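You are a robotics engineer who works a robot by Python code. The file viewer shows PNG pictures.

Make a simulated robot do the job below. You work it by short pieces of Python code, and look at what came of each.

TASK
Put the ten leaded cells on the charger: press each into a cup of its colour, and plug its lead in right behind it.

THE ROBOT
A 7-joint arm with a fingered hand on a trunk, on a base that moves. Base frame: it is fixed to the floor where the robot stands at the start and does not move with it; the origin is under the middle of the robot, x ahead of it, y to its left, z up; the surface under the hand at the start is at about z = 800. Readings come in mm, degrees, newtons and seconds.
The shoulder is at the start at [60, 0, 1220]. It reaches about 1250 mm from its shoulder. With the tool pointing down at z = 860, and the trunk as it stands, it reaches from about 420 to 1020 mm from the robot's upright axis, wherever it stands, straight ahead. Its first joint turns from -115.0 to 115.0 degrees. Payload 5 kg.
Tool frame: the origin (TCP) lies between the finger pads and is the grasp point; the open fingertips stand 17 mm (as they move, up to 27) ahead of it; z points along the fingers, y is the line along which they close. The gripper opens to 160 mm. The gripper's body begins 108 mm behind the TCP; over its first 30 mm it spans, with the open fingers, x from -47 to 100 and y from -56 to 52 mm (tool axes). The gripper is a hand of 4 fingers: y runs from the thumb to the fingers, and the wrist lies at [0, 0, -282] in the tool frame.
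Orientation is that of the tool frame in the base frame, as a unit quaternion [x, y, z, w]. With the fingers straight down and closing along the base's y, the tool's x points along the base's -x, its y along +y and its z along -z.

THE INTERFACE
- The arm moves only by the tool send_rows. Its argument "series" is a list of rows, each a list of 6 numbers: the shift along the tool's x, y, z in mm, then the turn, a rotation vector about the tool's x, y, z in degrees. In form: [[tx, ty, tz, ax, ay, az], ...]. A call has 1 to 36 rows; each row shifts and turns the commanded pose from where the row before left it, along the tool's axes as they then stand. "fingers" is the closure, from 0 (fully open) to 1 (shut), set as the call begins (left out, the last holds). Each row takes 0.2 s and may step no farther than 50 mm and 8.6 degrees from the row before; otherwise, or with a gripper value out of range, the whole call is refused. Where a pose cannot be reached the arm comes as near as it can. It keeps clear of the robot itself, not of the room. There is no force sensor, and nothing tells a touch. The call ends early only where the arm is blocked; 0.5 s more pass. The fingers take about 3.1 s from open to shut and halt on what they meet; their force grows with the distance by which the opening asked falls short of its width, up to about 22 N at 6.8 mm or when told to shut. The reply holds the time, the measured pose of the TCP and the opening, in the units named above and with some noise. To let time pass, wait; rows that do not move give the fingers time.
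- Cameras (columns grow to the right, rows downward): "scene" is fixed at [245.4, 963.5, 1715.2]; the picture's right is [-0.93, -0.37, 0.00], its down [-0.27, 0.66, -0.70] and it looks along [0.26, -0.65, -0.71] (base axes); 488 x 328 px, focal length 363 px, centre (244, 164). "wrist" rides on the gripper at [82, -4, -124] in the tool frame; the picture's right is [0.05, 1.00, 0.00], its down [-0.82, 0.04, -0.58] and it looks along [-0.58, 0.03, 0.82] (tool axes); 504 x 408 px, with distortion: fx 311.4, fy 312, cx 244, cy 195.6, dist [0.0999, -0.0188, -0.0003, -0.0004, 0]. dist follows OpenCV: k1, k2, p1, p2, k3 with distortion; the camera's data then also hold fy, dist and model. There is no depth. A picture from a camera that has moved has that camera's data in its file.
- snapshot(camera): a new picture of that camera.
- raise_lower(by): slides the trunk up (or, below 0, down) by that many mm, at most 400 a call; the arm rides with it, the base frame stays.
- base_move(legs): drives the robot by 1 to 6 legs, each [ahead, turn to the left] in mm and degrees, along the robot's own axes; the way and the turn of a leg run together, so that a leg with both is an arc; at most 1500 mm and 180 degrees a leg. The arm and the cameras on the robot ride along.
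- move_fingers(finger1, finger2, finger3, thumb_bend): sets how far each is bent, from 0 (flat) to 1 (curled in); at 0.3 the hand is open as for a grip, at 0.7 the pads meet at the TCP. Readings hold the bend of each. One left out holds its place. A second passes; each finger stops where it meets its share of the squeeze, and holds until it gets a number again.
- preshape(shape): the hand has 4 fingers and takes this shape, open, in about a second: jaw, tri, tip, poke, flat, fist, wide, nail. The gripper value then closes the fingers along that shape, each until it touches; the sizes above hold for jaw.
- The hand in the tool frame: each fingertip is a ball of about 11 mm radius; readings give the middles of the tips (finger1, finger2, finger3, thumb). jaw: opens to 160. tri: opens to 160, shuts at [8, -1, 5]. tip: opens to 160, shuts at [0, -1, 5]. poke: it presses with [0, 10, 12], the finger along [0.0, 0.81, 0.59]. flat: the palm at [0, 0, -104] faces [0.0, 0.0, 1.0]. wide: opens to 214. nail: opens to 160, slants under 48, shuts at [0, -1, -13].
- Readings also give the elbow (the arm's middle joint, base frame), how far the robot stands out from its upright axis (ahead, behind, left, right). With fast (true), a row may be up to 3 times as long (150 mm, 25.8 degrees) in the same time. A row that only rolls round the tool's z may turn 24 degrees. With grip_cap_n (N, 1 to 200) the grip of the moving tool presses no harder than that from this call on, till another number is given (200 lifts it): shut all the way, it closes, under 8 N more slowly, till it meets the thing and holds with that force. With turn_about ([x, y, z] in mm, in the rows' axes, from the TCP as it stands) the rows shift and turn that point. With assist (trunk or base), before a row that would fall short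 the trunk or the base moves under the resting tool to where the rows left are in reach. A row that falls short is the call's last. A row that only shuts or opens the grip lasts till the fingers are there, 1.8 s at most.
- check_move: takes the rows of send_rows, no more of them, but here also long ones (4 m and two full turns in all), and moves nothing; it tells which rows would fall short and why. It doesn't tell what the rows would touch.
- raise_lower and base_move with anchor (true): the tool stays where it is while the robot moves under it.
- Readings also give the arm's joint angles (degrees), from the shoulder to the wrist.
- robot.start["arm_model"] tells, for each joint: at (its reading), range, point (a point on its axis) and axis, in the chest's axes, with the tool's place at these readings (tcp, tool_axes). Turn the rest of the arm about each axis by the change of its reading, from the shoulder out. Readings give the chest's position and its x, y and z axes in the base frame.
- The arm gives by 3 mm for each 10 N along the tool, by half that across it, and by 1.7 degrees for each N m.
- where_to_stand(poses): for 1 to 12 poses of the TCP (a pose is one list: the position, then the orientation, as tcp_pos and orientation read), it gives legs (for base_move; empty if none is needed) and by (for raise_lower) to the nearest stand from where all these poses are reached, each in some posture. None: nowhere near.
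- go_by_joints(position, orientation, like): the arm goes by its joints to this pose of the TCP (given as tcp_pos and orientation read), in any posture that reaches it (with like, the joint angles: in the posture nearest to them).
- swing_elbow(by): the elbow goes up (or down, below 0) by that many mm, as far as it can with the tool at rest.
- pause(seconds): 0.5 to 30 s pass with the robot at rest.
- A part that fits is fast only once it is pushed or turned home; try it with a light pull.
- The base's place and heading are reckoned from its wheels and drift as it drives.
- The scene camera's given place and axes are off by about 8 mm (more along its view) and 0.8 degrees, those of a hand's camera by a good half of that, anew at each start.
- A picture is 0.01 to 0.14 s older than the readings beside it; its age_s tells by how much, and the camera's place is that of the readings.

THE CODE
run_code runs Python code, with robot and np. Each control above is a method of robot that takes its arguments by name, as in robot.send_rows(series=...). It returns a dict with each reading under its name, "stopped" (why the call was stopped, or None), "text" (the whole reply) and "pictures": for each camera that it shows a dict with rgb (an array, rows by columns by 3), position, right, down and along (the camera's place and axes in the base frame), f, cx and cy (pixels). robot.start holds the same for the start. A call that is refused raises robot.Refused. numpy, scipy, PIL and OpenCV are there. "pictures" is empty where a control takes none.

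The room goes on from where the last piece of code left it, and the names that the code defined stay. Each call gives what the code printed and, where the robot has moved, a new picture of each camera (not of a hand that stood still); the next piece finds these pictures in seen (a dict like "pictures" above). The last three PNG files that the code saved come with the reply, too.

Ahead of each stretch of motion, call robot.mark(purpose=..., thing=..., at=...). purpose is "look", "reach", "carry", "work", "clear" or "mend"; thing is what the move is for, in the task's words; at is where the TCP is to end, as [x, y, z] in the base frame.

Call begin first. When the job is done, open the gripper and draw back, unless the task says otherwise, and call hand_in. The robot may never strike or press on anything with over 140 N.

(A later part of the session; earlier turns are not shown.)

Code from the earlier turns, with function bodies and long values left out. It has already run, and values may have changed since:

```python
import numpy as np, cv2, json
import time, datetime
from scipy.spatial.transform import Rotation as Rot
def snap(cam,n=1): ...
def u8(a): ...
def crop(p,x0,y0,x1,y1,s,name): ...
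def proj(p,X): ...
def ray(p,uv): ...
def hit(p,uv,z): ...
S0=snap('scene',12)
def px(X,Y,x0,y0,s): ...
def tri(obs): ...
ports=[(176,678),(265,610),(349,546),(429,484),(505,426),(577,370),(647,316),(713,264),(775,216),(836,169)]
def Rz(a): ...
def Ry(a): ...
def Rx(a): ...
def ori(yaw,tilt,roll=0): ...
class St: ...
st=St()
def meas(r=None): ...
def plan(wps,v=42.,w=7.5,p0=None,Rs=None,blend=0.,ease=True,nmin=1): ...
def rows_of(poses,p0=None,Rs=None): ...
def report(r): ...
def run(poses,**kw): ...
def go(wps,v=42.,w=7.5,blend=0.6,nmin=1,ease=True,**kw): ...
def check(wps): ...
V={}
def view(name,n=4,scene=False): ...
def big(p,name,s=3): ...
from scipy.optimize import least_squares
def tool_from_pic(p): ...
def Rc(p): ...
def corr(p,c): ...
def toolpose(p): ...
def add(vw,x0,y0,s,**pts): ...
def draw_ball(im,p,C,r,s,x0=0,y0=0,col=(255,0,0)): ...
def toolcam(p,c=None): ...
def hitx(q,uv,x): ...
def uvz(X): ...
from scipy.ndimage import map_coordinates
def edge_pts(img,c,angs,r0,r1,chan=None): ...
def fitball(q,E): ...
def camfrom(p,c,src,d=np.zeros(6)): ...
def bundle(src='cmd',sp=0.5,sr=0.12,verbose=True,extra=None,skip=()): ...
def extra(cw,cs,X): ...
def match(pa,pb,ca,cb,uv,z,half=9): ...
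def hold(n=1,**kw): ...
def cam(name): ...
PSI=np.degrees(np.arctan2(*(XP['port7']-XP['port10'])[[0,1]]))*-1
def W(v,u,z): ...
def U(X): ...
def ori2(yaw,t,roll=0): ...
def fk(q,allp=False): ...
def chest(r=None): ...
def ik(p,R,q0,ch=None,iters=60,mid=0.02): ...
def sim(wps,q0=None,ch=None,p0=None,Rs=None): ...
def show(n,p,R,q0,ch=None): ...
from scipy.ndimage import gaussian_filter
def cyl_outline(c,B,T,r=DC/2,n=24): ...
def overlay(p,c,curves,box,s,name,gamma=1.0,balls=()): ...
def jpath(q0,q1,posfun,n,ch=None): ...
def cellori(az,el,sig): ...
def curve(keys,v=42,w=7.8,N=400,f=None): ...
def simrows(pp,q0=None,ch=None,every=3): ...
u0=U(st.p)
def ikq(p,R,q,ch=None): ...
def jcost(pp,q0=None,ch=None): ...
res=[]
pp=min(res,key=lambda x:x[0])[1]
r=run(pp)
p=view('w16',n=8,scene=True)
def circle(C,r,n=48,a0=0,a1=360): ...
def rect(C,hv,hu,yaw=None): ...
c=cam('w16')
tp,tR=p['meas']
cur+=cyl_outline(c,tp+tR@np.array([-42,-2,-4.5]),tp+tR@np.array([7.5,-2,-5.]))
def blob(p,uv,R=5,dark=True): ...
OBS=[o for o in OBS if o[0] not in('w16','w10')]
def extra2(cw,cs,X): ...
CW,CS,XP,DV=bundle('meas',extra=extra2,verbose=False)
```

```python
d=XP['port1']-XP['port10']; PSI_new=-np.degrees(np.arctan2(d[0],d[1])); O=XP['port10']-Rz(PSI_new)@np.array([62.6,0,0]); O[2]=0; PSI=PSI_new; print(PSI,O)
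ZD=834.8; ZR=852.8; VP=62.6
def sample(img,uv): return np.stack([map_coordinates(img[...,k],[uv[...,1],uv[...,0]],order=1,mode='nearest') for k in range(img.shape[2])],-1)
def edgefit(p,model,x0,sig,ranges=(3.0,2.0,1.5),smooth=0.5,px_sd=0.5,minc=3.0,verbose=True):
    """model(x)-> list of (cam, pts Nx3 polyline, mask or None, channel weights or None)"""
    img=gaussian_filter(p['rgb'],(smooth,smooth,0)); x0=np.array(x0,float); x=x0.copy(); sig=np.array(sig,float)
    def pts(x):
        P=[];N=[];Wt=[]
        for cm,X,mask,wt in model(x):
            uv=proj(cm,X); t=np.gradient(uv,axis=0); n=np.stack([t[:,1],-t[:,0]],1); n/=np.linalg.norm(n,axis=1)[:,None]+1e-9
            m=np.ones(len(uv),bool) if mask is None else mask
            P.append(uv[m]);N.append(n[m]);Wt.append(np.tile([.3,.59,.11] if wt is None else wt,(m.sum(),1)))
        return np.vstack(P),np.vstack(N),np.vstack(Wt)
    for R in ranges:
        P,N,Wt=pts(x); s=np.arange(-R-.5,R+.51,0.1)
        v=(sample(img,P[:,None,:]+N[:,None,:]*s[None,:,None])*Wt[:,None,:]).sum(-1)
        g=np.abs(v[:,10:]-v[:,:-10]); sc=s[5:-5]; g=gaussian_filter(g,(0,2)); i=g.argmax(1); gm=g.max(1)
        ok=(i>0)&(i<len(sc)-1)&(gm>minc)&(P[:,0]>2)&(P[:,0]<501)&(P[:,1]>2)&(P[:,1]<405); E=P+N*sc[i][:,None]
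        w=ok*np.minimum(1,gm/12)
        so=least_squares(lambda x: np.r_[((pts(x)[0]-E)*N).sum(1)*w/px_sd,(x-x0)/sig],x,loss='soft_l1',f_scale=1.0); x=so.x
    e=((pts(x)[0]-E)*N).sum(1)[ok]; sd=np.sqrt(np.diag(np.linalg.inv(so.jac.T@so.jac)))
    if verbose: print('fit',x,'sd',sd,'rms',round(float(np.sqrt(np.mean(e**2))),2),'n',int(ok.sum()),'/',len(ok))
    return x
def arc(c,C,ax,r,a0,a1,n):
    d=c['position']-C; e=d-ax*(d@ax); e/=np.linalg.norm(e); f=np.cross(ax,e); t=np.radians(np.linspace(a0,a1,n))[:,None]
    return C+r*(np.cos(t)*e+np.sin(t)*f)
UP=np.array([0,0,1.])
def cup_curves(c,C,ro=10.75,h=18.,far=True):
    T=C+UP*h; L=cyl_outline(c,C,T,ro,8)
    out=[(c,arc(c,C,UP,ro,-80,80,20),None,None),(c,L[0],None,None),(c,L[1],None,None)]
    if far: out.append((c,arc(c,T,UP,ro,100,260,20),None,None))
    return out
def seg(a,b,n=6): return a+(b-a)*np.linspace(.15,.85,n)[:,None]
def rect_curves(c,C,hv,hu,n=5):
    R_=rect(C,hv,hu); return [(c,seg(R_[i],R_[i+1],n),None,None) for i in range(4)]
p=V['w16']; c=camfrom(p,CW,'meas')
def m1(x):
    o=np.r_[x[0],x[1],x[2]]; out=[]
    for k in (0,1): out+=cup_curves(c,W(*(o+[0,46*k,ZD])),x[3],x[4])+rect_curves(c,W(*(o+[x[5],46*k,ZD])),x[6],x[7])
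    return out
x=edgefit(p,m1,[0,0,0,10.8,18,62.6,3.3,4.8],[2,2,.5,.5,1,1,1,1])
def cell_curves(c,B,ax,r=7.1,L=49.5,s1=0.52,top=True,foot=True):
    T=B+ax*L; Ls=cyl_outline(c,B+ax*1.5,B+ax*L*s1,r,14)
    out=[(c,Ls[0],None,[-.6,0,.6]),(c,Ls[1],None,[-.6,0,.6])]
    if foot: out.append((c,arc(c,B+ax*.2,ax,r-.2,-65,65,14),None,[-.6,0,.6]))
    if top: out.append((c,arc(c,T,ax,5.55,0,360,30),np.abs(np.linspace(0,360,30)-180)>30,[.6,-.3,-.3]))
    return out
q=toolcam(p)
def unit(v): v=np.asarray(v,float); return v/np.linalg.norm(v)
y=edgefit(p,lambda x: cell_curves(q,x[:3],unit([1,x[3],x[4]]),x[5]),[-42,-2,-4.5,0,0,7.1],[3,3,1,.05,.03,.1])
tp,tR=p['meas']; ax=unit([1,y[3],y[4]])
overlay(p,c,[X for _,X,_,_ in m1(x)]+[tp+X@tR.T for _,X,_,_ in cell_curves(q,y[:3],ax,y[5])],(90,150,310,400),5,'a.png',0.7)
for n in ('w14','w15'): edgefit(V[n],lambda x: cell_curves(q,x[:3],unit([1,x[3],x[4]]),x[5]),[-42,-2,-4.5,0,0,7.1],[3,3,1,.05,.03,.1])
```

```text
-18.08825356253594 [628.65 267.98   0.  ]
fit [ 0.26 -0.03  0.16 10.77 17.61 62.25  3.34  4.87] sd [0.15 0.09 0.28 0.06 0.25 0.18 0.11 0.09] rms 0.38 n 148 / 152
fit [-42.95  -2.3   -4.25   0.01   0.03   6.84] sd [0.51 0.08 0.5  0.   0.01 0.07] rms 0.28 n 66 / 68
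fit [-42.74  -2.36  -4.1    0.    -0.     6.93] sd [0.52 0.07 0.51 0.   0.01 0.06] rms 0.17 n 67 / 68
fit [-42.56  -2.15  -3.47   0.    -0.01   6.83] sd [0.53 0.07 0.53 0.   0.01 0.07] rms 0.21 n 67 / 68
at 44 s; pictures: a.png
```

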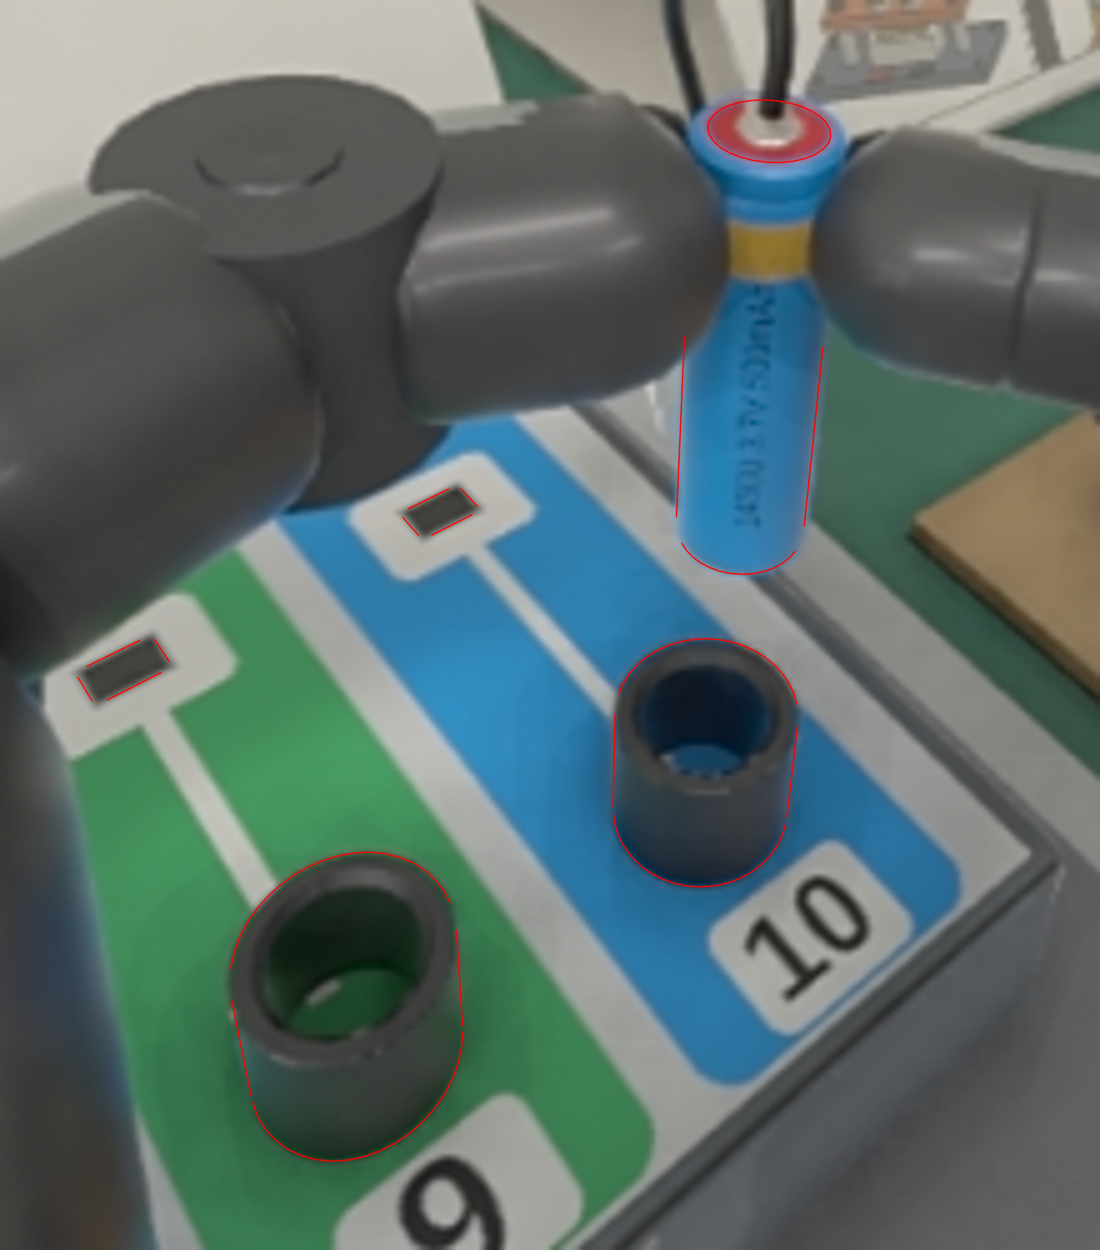

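```python
FOOT=np.array([-42.7,-2.3,-4.1]); Ri=ori2(PSI-40,90)
def tcp_for(X,R,loc): return np.asarray(X)-R@loc
r=go([(tcp_for(W(0.2,0,ZR+12),Ri,FOOT),Ri,12),(tcp_for(W(0.2,0,ZR+2.5),Ri,FOOT),Ri,6)])
time.sleep(0.7)
def cupfit(p,k,others=(1,),own=True,far=False):
    c=camfrom(p,CW,'meas')
    def m(x):
        out=[]
        if own: out+=cup_curves(c,W(*(x+[0,46*k,ZD])),10.77,17.8,far)
        for j in others: out+=cup_curves(c,W(*(x+[0,46*(k+j),ZD])),10.77,17.8)
        return out
    x=edgefit(p,m,[0,0,0],[1.5,1.5,.4]); return x,[X for _,X,_,_ in m(x)]
def cellfit(p,foot0,foot=True,s1=0.52):
    q=toolcam(p); f=lambda x: cell_curves(q,x[:3],unit([1,x[3],x[4]]),6.88,foot=foot,s1=s1)
    y=edgefit(p,f,[*foot0,0,0],[2,2,.6,.05,.02]); tp,tR=p['meas']
    return y,[tp+X@tR.T for _,X,_,_ in f(y)]
p=view('w17',n=5,scene=True); c=cam(p)
x,cu=cupfit(p,0); y,ce=cellfit(p,FOOT); tp,tR=p['meas']; print('foot rel cup',U(tp+tR@y[:3])-x-[0,0,ZR])
overlay(p,c,cu+ce,(90,110,310,360),5,'a.png',0.7); crop(p['scene'],170,140,260,230,12,'b.png')
```

```text
t 45.3 stop None tcp [628.6 262.7 899.2] err [-0.45 -0.53  1.2 ] rot err [0.07 0.21 0.12] w 6.3 J [-70.9, 77.5, -27.5, 91.9, 128.7, -75.2, 64.9]
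fit [0.92 0.7  0.14] sd [0.14 0.08 0.22] rms 0.44 n 89 / 92
fit [-42.66  -2.28  -4.59   0.     0.02] sd [0.43 0.08 0.38 0.   0.01] rms 0.26 n 63 / 68
foot rel cup [-1.2  -1.08  3.59]
at 45 s; pictures: scene, wrist, a.png, b.png
```

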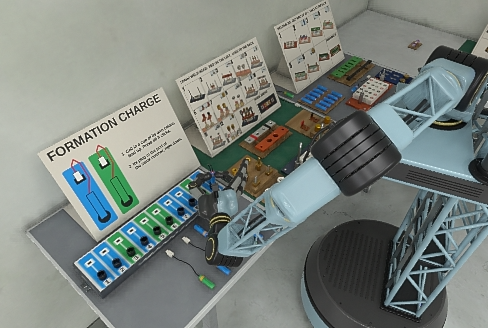

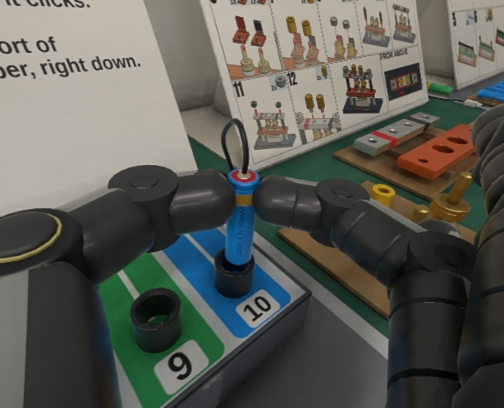

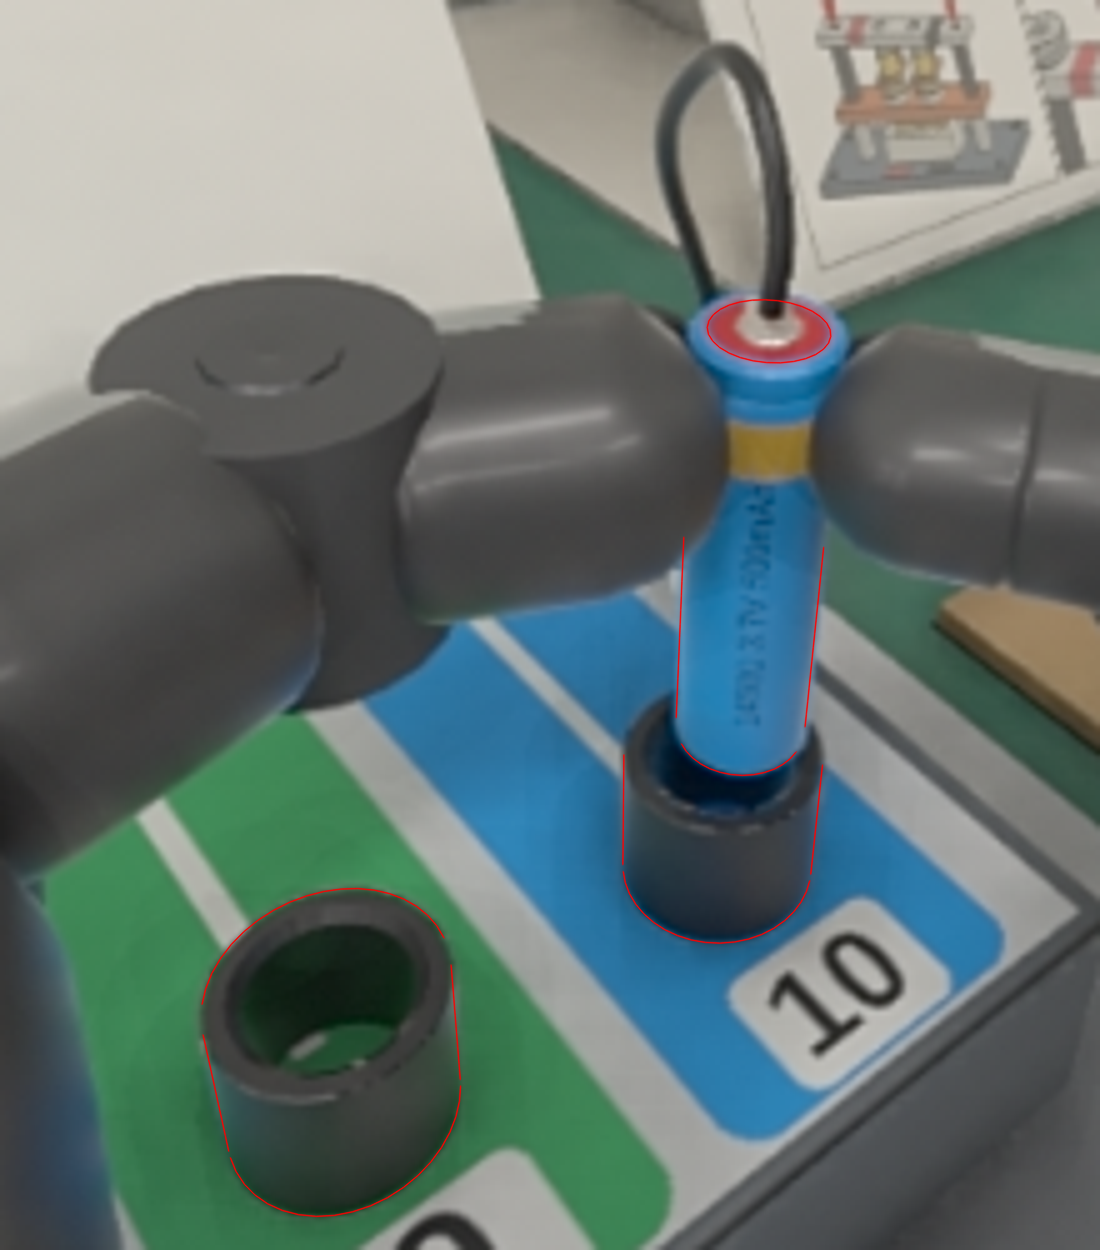

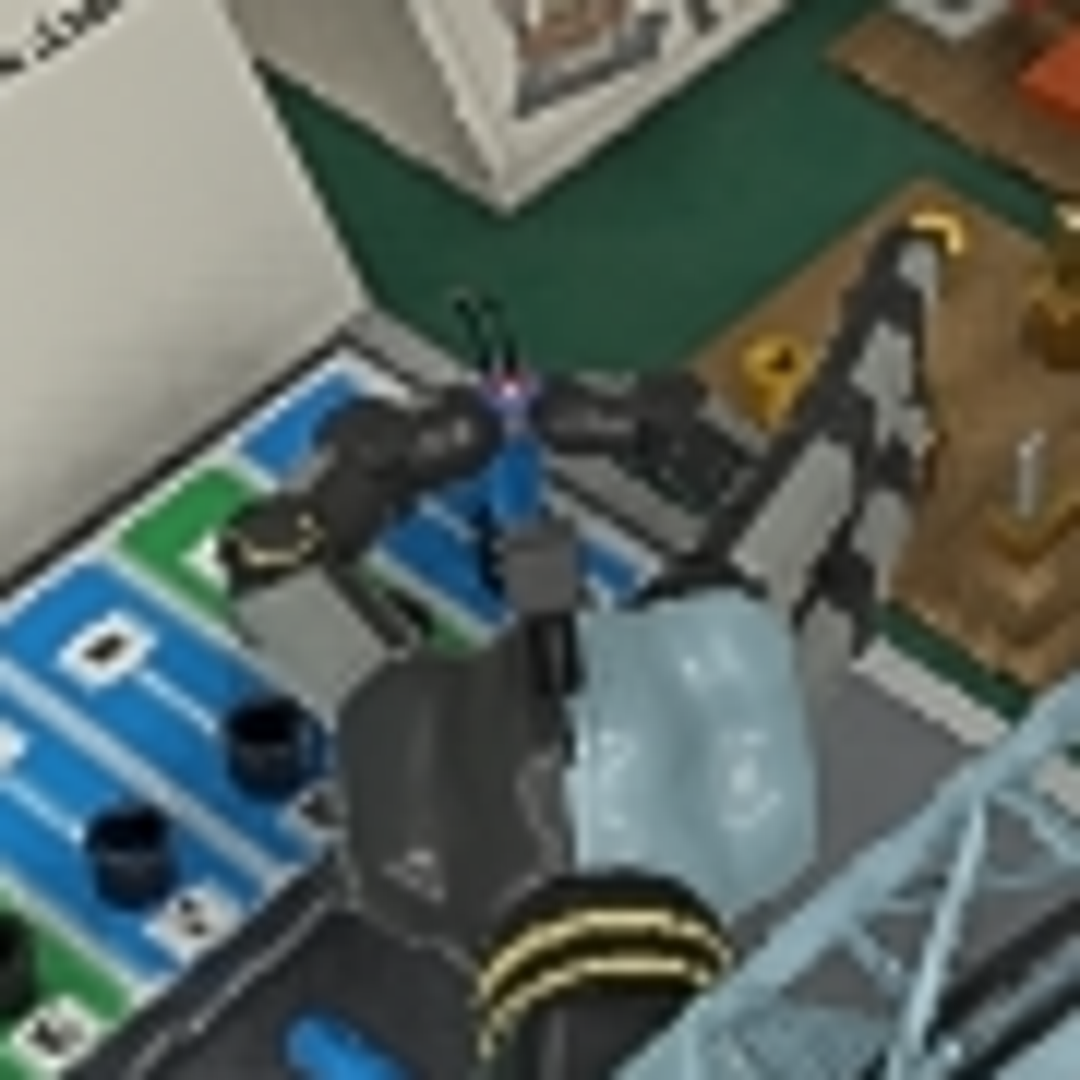

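```python
robot.mark(purpose='work',thing='press the blue cell into cup 10',at=list(map(float,st.p+[0,0,-22])))
dv=Rz(PSI)@np.array([1.2,1.1,0])
r=go([(st.p+dv+[0,0,-2],Ri,2.5),(st.p+dv+[0,0,-15],Ri,4)],blend=0.3); print(r['fingertips'],r['bend'])
time.sleep(0.5)
def look_in(name,k,foot=False):
    p=view(name,n=4,scene=True); c=cam(p)
    x,cu=cupfit(p,k); y,ce=cellfit(p,FOOT,foot=foot); tp,tR=p['meas']; print('foot rel deck',U(tp+tR@y[:3])-x-[0,46*k,ZD])
    overlay(p,c,cu+ce,(120,80,310,330),5,'a.png',0.7); return p
p=look_in('w18',0)
```

```text
t 47.0 stop None tcp [630.4 263.8 883.6] err [-0.13 -0.1   0.6 ] rot err [-0.04  0.1   0.15] w 6.2 J [-70.8, 79.1, -27.5, 90.6, 129.3, -75.1, 64.9]
[[30.8, 102.2, 1.3], [-0.4, 11.7, -11.9], [-28.9, 100.5, 2.0], [0.4, -16.9, -14.1]] [0.2, 0.74, 0.22, 0.59]
fit [-2.25  0.1   1.48] sd [0.36 0.24 0.56] rms 0.7 n 33 / 92
fit [-41.09  -2.66  -4.09   0.01   0.  ] sd [0.38 0.13 0.55 0.   0.01] rms 0.42 n 44 / 54
foot rel deck [3.92 1.17 6.23]
at 47 s; pictures: scene, wrist, a.png
```

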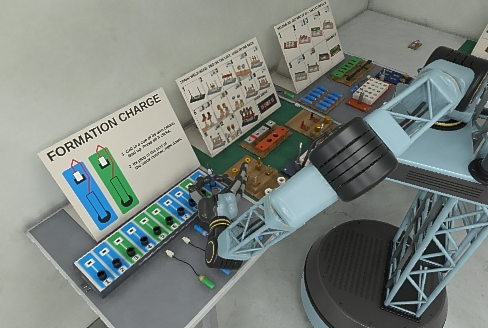

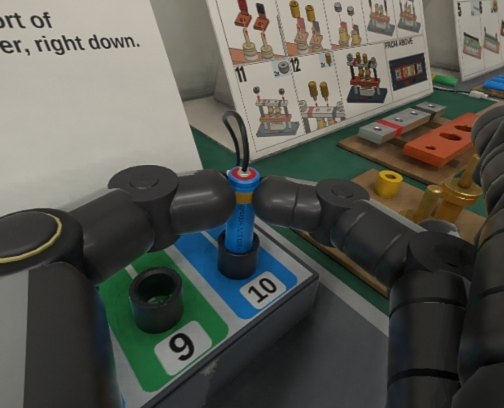

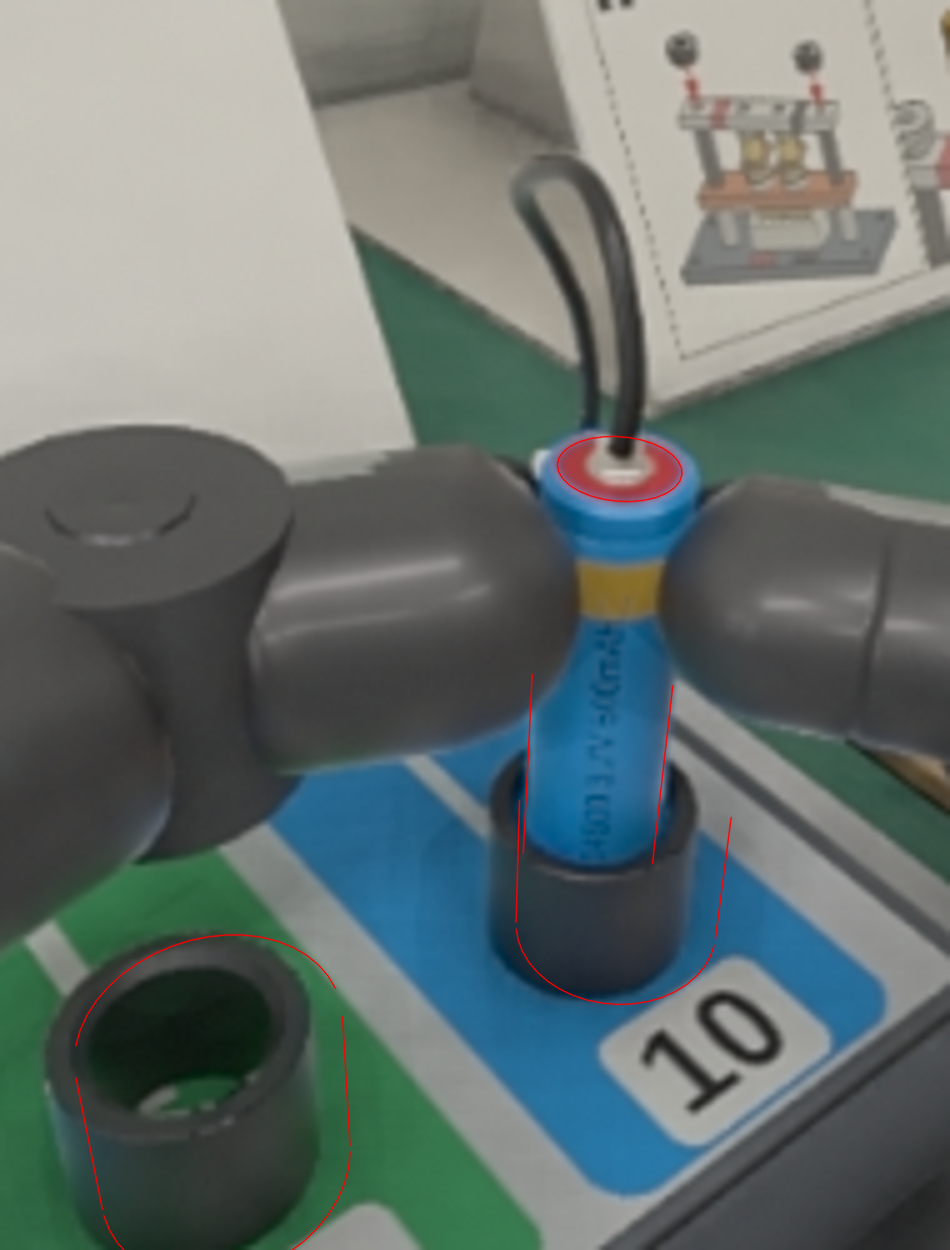

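```python
def cupfit(p,k,others=(1,),own=True,far=False,x0=(0,0,0)):
    c=camfrom(p,CW,'meas')
    def m(x):
        out=[]
        if own: out+=cup_curves(c,W(*(x+[0,46*k,ZD])),10.77,17.8,far)
        for j in others: out+=cup_curves(c,W(*(x+[0,46*(k+j),ZD])),10.77,17.8)
        return out
    g=gaussian_filter(p['rgb'].mean(2),0.8); gm=np.hypot(*np.gradient(g)); gm=np.minimum(gm,12)
    def score(x):
        uv=np.vstack([proj(c,X) for _,X,_,_ in m(np.array(x))]); return map_coordinates(gm,[uv[:,1],uv[:,0]],order=1).mean()
    best=max(((score([a+x0[0],b+x0[1],x0[2]]),a+x0[0],b+x0[1]) for a in np.arange(-4,4.1,.5) for b in np.arange(-4,4.1,.5)))
    x=edgefit(p,m,[best[1],best[2],x0[2]],[1.5,1.5,.4],ranges=(2,1.5,1.5)); return x,[X for _,X,_,_ in m(x)]
p=V['w18']; x,cu=cupfit(p,0); y,ce=cellfit(p,FOOT,foot=False); tp,tR=p['meas']; print('foot rel deck',U(tp+tR@y[:3])-x-[0,0,ZD])
overlay(p,cam(p),cu+ce,(120,80,310,340),5,'a.png',0.7)
for n in ('w16','w17','w18'): print(n,U(toolpose(V[n])[0])-U(V[n]['meas'][0]),U(V[n]['cmd'][0])-U(V[n]['meas'][0]),np.degrees(Rot.from_matrix(V[n]['meas'][1].T@toolpose(V[n])[1]).as_rotvec()))
print(st.last['chest position'],st.last['robot x, y, heading'])
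```

```text
fit [ 1.28  1.28 -0.42] sd [0.16 0.09 0.23] rms 0.38 n 86 / 92
fit [-41.09  -2.66  -4.09   0.01   0.  ] sd [0.38 0.13 0.55 0.   0.01] rms 0.42 n 44 / 54
foot rel deck [ 0.39 -0.01  8.13]
w16 [-0.75 -3.54 -1.27] [ 1.3   0.97 -1.  ] [-0.16 -0.2   0.  ]
w17 [-2.23 -3.61 -2.74] [ 0.26  0.64 -1.2 ] [-0.15  0.05  0.02]
w18 [-1.27 -5.39 -2.44] [ 0.1   0.13 -0.6 ] [ 0.01  0.12 -0.01]
[0.8, 0.9, 1219.8] [1.8, 0.3, 0.1]
at 47 s; pictures: a.png
```

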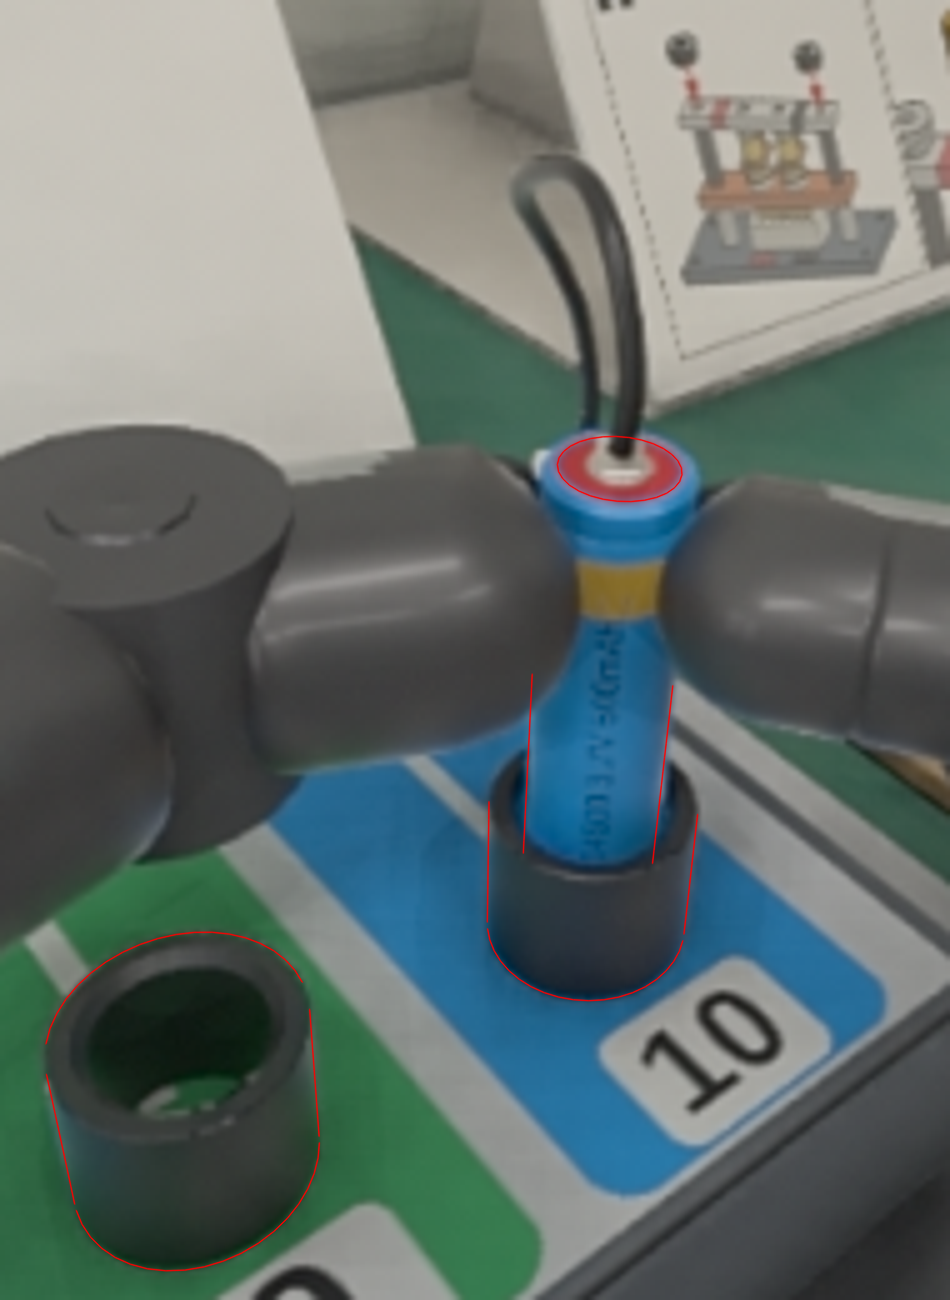

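```python
SRC='cmd'
def cam(name):
    p=V[name] if isinstance(name,str) else name
    return camfrom(p,CW,SRC)
r=run([(st.p.copy(),Ri)]*3+[(st.p+[0,0,-d],Ri) for d in (2,4,6,8)],grip_cap_n=15); print(r['fingertips'],r['bend'])
time.sleep(0.5)
def cupfit(p,k,others=(1,),own=True,far=False,x0=(0,0,0),zs=.4):
    c=cam(p)
    def m(x):
        out=[]
        if own: out+=cup_curves(c,W(*(x+[0,46*k,ZD])),10.77,17.8,far)
        for j in others: out+=cup_curves(c,W(*(x+[0,46*(k+j),ZD])),10.77,17.8)
        return out
    g=gaussian_filter(p['rgb'].mean(2),0.8); gm=np.hypot(*np.gradient(g)); gm=np.minimum(gm,12)
    def score(x):
        uv=np.vstack([proj(c,X) for _,X,_,_ in m(np.array(x))]); return map_coordinates(gm,[uv[:,1],uv[:,0]],order=1).mean()
    best=max(((score([a+x0[0],b+x0[1],x0[2]]),a+x0[0],b+x0[1]) for a in np.arange(-4,4.1,.5) for b in np.arange(-4,4.1,.5)))
    x=edgefit(p,m,[best[1],best[2],x0[2]],[1.5,1.5,zs],ranges=(2,1.5,1.5)); return x,[X for _,X,_,_ in m(x)]
def cellfit(p,foot0,foot=True,s0=1.5,s1=0.52):
    q=toolcam(p); f=lambda x: cell_curves(q,x[:3],unit([1,x[3],x[4]]),6.88,foot=foot,s1=s1)
    y=edgefit(p,f,[*foot0,0,0],[2,2,.6,.05,.02],ranges=(4,2,1.5)); tp,tR=p[SRC]
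    return y,[tp+X@tR.T for _,X,_,_ in f(y)]
def look_in(name,k,foot0,foot=False):
    p=view(name,n=4,scene=True); c=cam(p)
    x,cu=cupfit(p,k,zs=2); y,ce=cellfit(p,foot0,foot=foot); tp,tR=p[SRC]; print('foot rel deck',U(tp+tR@y[:3])-x-[0,46*k,ZD])
    overlay(p,c,cu+ce,(120,80,310,330),5,'a.png',0.7); return p
p=look_in('w19',0,[-41,-2.5,-4.1])
```

```text
t 48.8 stop None tcp [630.2 263.7 877. ] err [-0.33 -0.2   2.  ] rot err [0.14 0.17 0.19] w 4.5 J [-70.6, 79.7, -27.2, 89.9, 129.4, -75.2, 65.1]
[[29.9, 94.6, 4.0], [-0.4, 11.7, -11.9], [-30.0, 96.0, 4.6], [0.4, -16.9, -14.1]] [0.26, 0.74, 0.26, 0.59]
fit [ 0.95  1.41 -2.28] sd [0.16 0.09 0.22] rms 0.45 n 89 / 92
fit [-40.96  -2.41  -4.33   0.     0.02] sd [0.41 0.18 0.61 0.   0.01] rms 0.44 n 41 / 54
foot rel deck [ 0.35 -0.08  1.52]
at 49 s; pictures: scene, wrist, a.png
```

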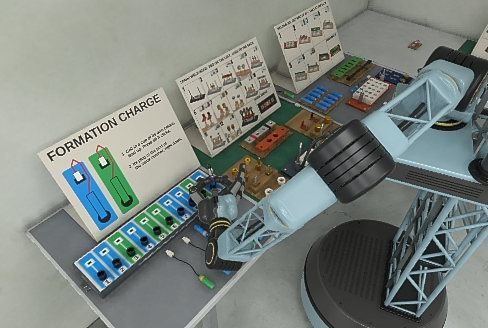

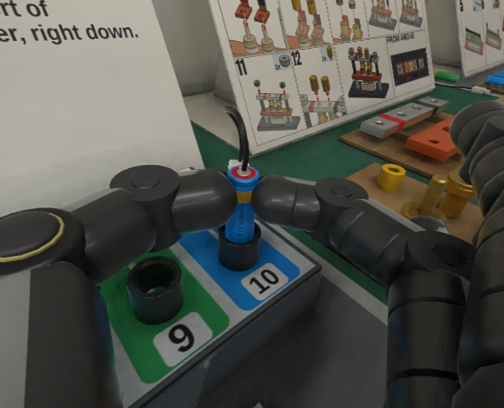

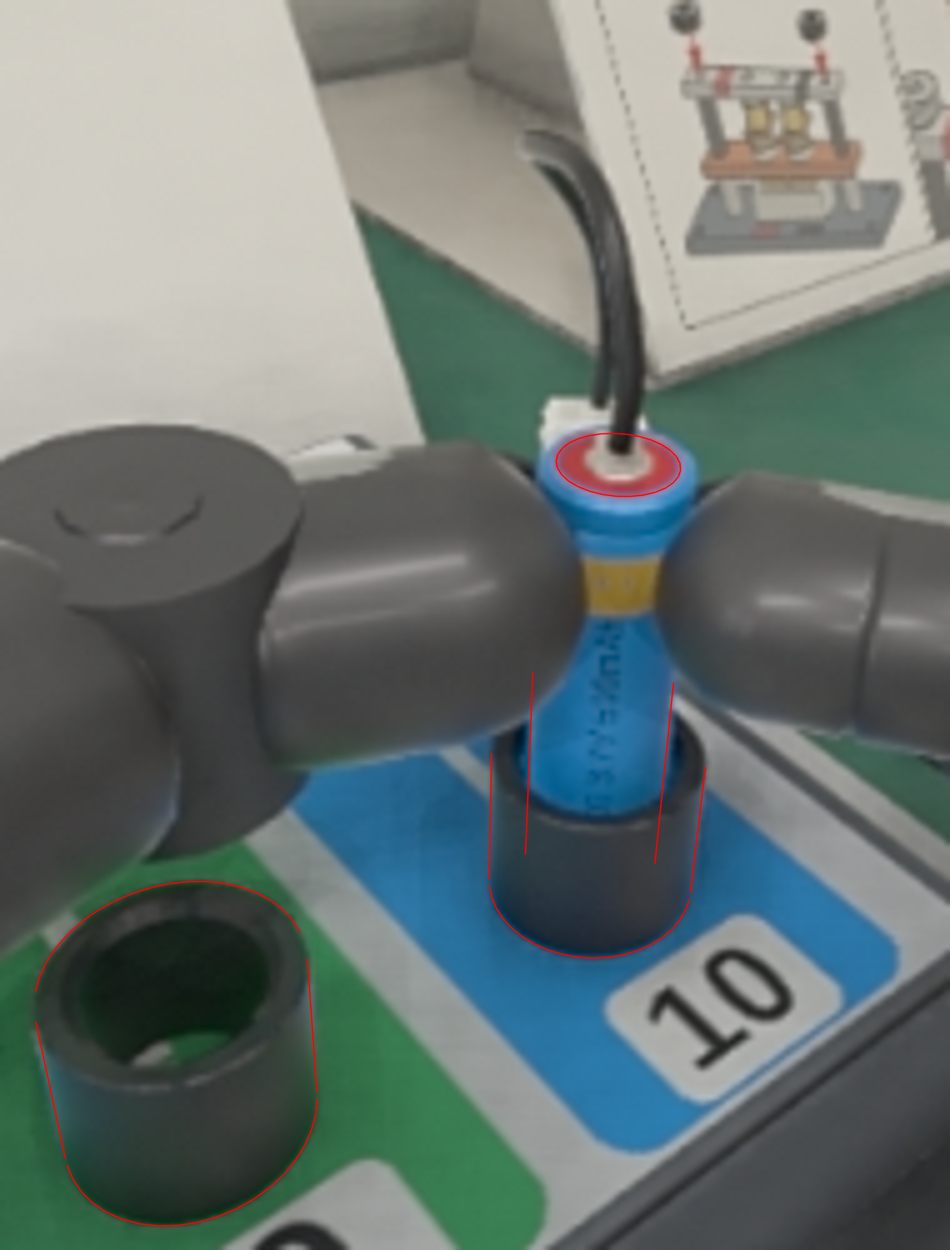

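```python
r=run([(st.p+[0,0,-d],Ri) for d in (1.5,3)]); print(r['fingertips'],r['bend'])
time.sleep(0.5)
p=look_in('w20',0,[-41,-2.5,-4.1])
```

```text
t 49.6 stop None tcp [631.2 264.2 874.2] err [0.67 0.3  2.2 ] rot err [-0.04  0.24  0.23] w 4.5 J [-70.5, 80.0, -27.1, 89.7, 129.5, -75.3, 65.1]
[[29.9, 94.6, 4.0], [-0.4, 11.7, -11.9], [-30.0, 96.0, 4.6], [0.4, -16.9, -14.1]] [0.26, 0.74, 0.26, 0.59]
fit [ 0.99  1.3  -2.91] sd [0.17 0.1  0.24] rms 0.55 n 88 / 92
fit [-41.04  -2.14  -4.13  -0.     0.02] sd [0.4  0.23 0.57 0.01 0.01] rms 0.42 n 36 / 54
foot rel deck [ 0.28 -0.3  -0.93]
at 50 s; pictures: scene, wrist, a.png
```

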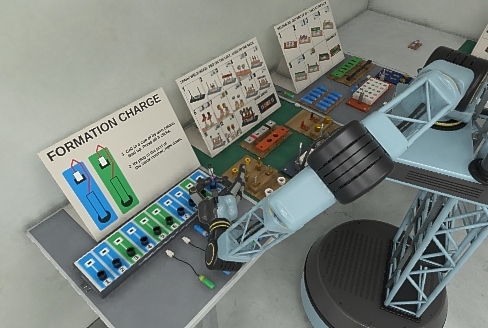

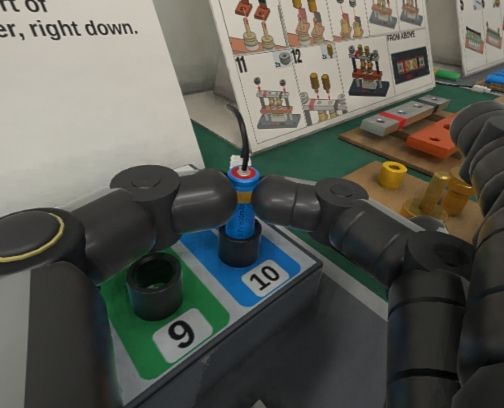

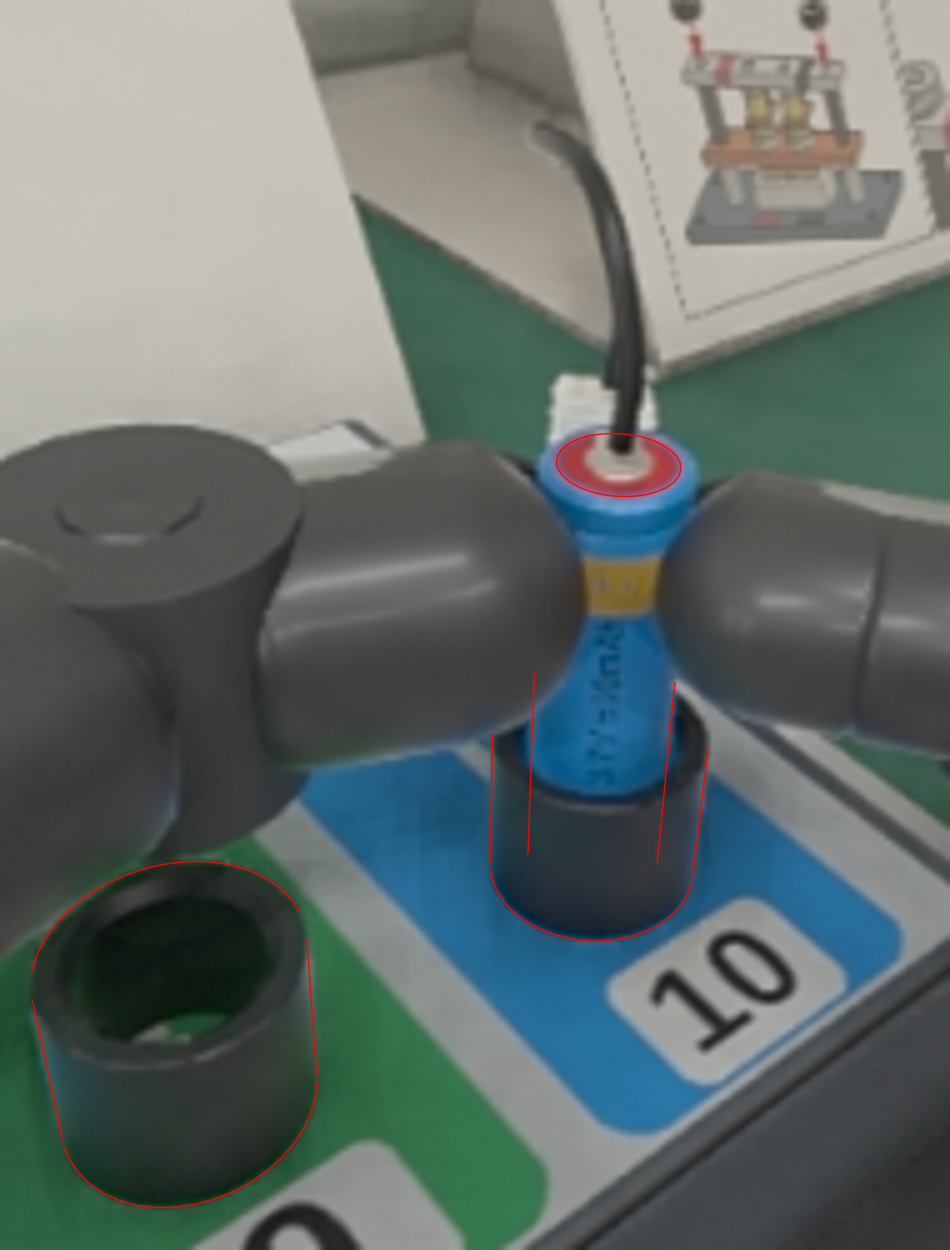

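```python
r=run([(st.p+[0,0,-d],Ri) for d in (1.2,2.4)]); print(r['fingertips'],r['bend'])
time.sleep(0.5)
p=look_in('w21',0,[-41,-2.5,-4.1])
```

```text
t 50.3 stop None tcp [630.4 264.1 873.1] err [-0.13  0.2   3.5 ] rot err [-0.04  0.24  0.23] w 4.5 J [-70.4, 80.1, -27.1, 89.5, 129.4, -75.4, 65.2]
[[29.9, 94.6, 4.0], [-0.4, 11.7, -11.9], [-30.0, 96.0, 4.6], [0.4, -16.9, -14.1]] [0.26, 0.74, 0.26, 0.59]
fit [ 0.55  1.61 -4.27] sd [0.18 0.12 0.27] rms 0.45 n 80 / 92
fit [-40.58  -2.01  -4.    -0.     0.01] sd [0.39 0.2  0.57 0.   0.01] rms 0.4 n 37 / 54
foot rel deck [ 0.75 -0.8  -1.52]
at 50 s; pictures: scene, wrist, a.png
```

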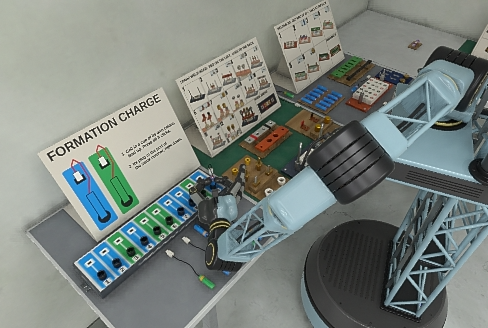

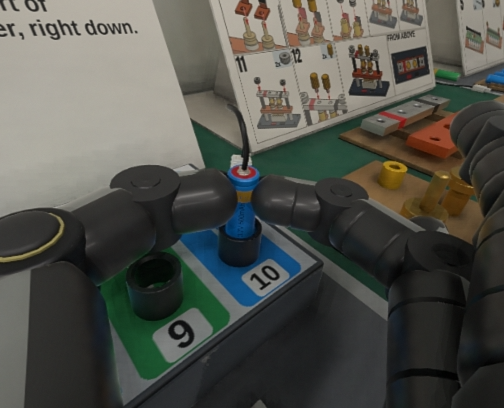

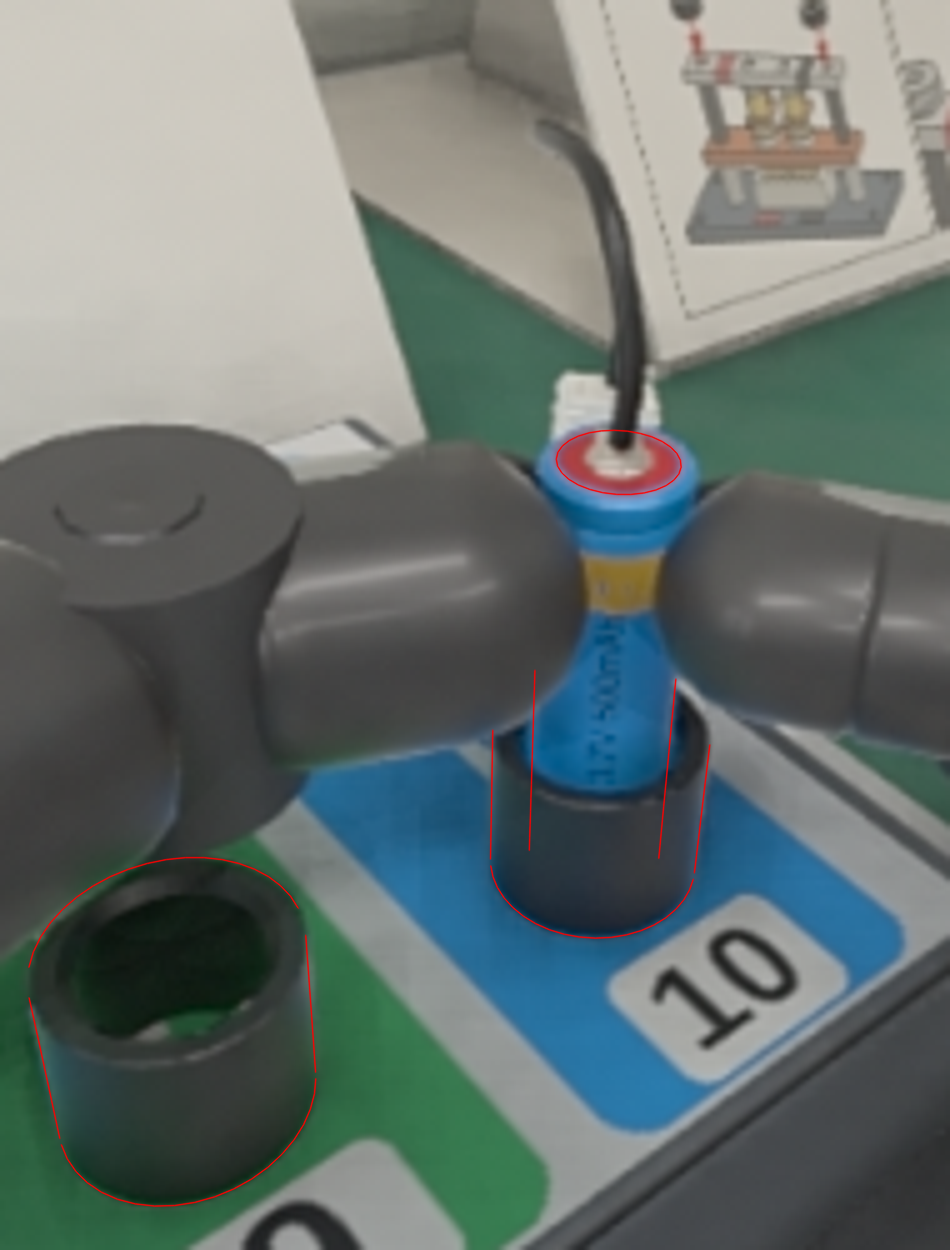

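```python
r=run([(st.p+[0,0,d],Ri) for d in (2.5,4.8)]); print(r['fingertips'],r['bend'])
time.sleep(0.5)
p=look_in('w22',0,[-40.6,-2.2,-4.1])
```

```text
t 50.9 stop None tcp [630.1 264.2 873.4] err [-0.43  0.3  -1.  ] rot err [0.14 0.17 0.19] w 4.2 J [-70.5, 79.8, -27.1, 89.9, 129.3, -75.2, 65.2]
[[29.9, 94.6, 4.0], [-0.4, 11.7, -11.9], [-30.0, 96.0, 4.6], [0.4, -16.9, -14.1]] [0.26, 0.74, 0.26, 0.59]
fit [ 1.16  1.43 -0.12] sd [0.17 0.1  0.24] rms 0.53 n 85 / 92
fit [-40.77  -2.55  -4.22   0.01   0.01] sd [0.39 0.21 0.58 0.   0.01] rms 0.36 n 36 / 54
foot rel deck [ 0.31 -0.06 -1.05]
at 51 s; pictures: scene, wrist, a.png
```

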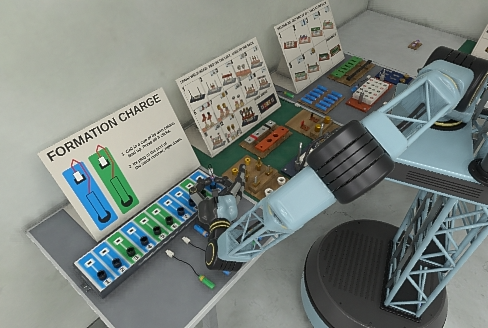

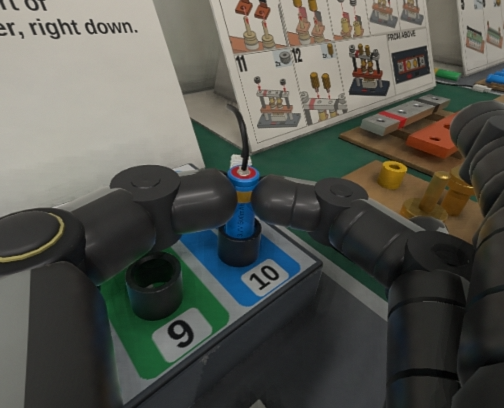

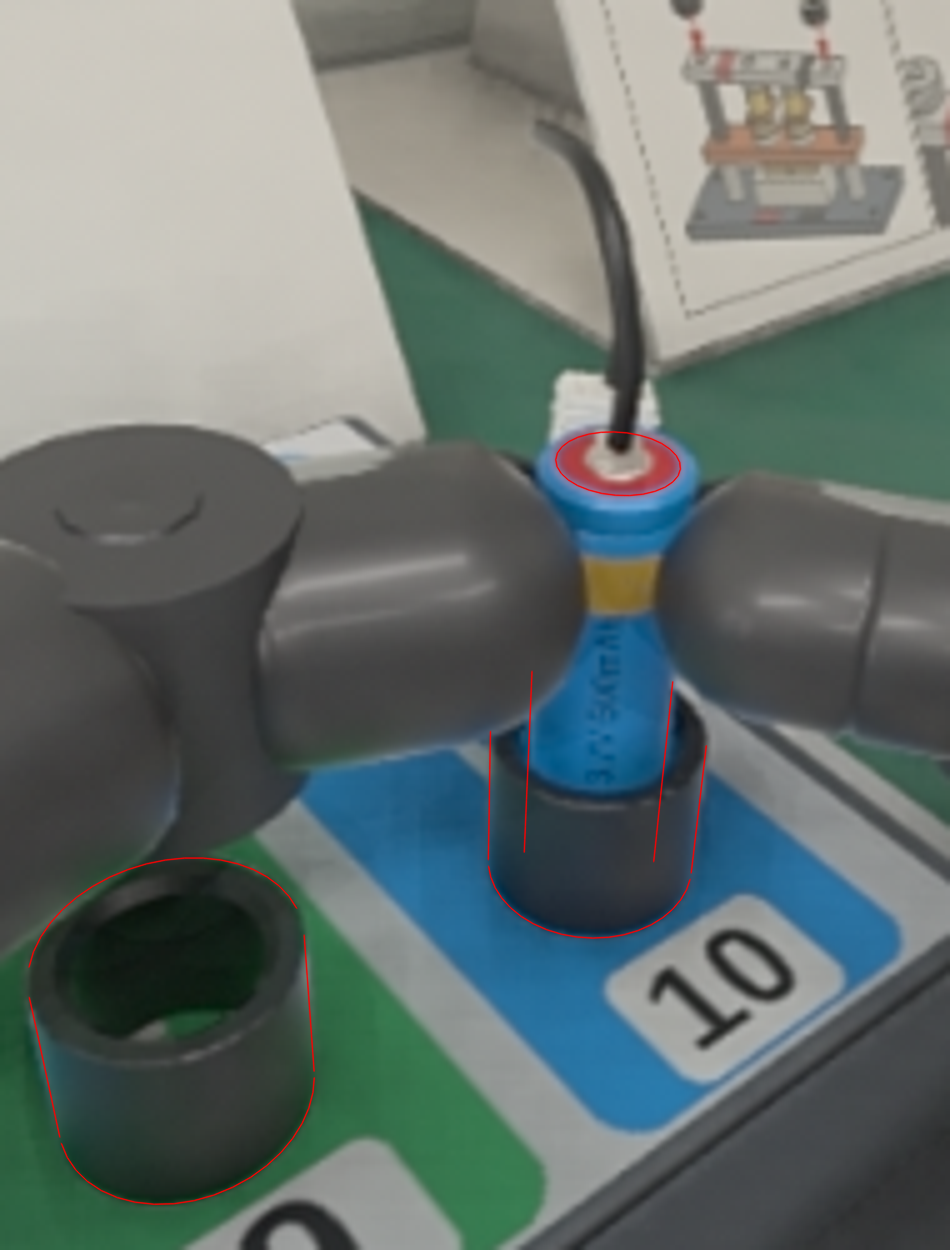

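```python
ps=corr(S0,CS)
def hitu(c,uv,u):
    d=ray(c,uv); n=Rz(PSI)[:,1]; t=(u-U(c['position'])[1])/(d@n); return U(c['position']+d*t)
bl=U(hit(ps,px(288,725,0,0,3),800)); br=U(hit(ps,px(600,497,0,0,3),800)); print(bl,br,hitu(ps,px(113,460,0,0,3),bl[1]),hitu(ps,px(487,263,0,0,3),br[1]))
for n,b,t in (('b2 left',(637,470),(526,238)),('b2 right',(845,320),(766,117)),('b3 left',(892,278),(822,77)),('b3 right',(1033,177),(985,0))):
    B_=U(hit(ps,px(*b,0,0,3),800)); print(n,B_,hitu(ps,px(*t,0,0,3),B_[1]))
q0=np.array(st.last['joint angles'])
Rp=ori(PSI-40,5); Pp=W(38,-32,935)
q1=show('plug',Pp,Rp,[-35,45,-10,110,10,20,-15])
q2=show('plug-',Pp,Rp,[-35,45,-10,110,150,-20,-150])
```

```text
[135.   356.86 800.  ] [129.8  -66.03 800.  ] [ 259.68  356.86 1077.33] [ 273.3   -66.03 1062.84]
b2 left [ 128.99 -128.55  800.  ] [ 280.48 -128.55 1062.1 ]
b2 right [ 120.89 -548.02  800.  ] [ 275.37 -548.02 1055.07]
b3 left [ 130.88 -681.34  800.  ] [ 283.14 -681.34 1063.38]
b3 right [  123.4  -1095.37   800.  ] [  267.72 -1095.37  1057.82]
plug [-34.  40. -14. 109.   8.  32. -15.] 0.0 0.0 elbow [ 358.  188. 1577.]
plug- [  18.   56.   57.  109.  115.  -55. -139.] 0.0 0.0 elbow [ 478.  -95. 1481.]
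at 51 s; pictures: none, as the robot has not moved
```

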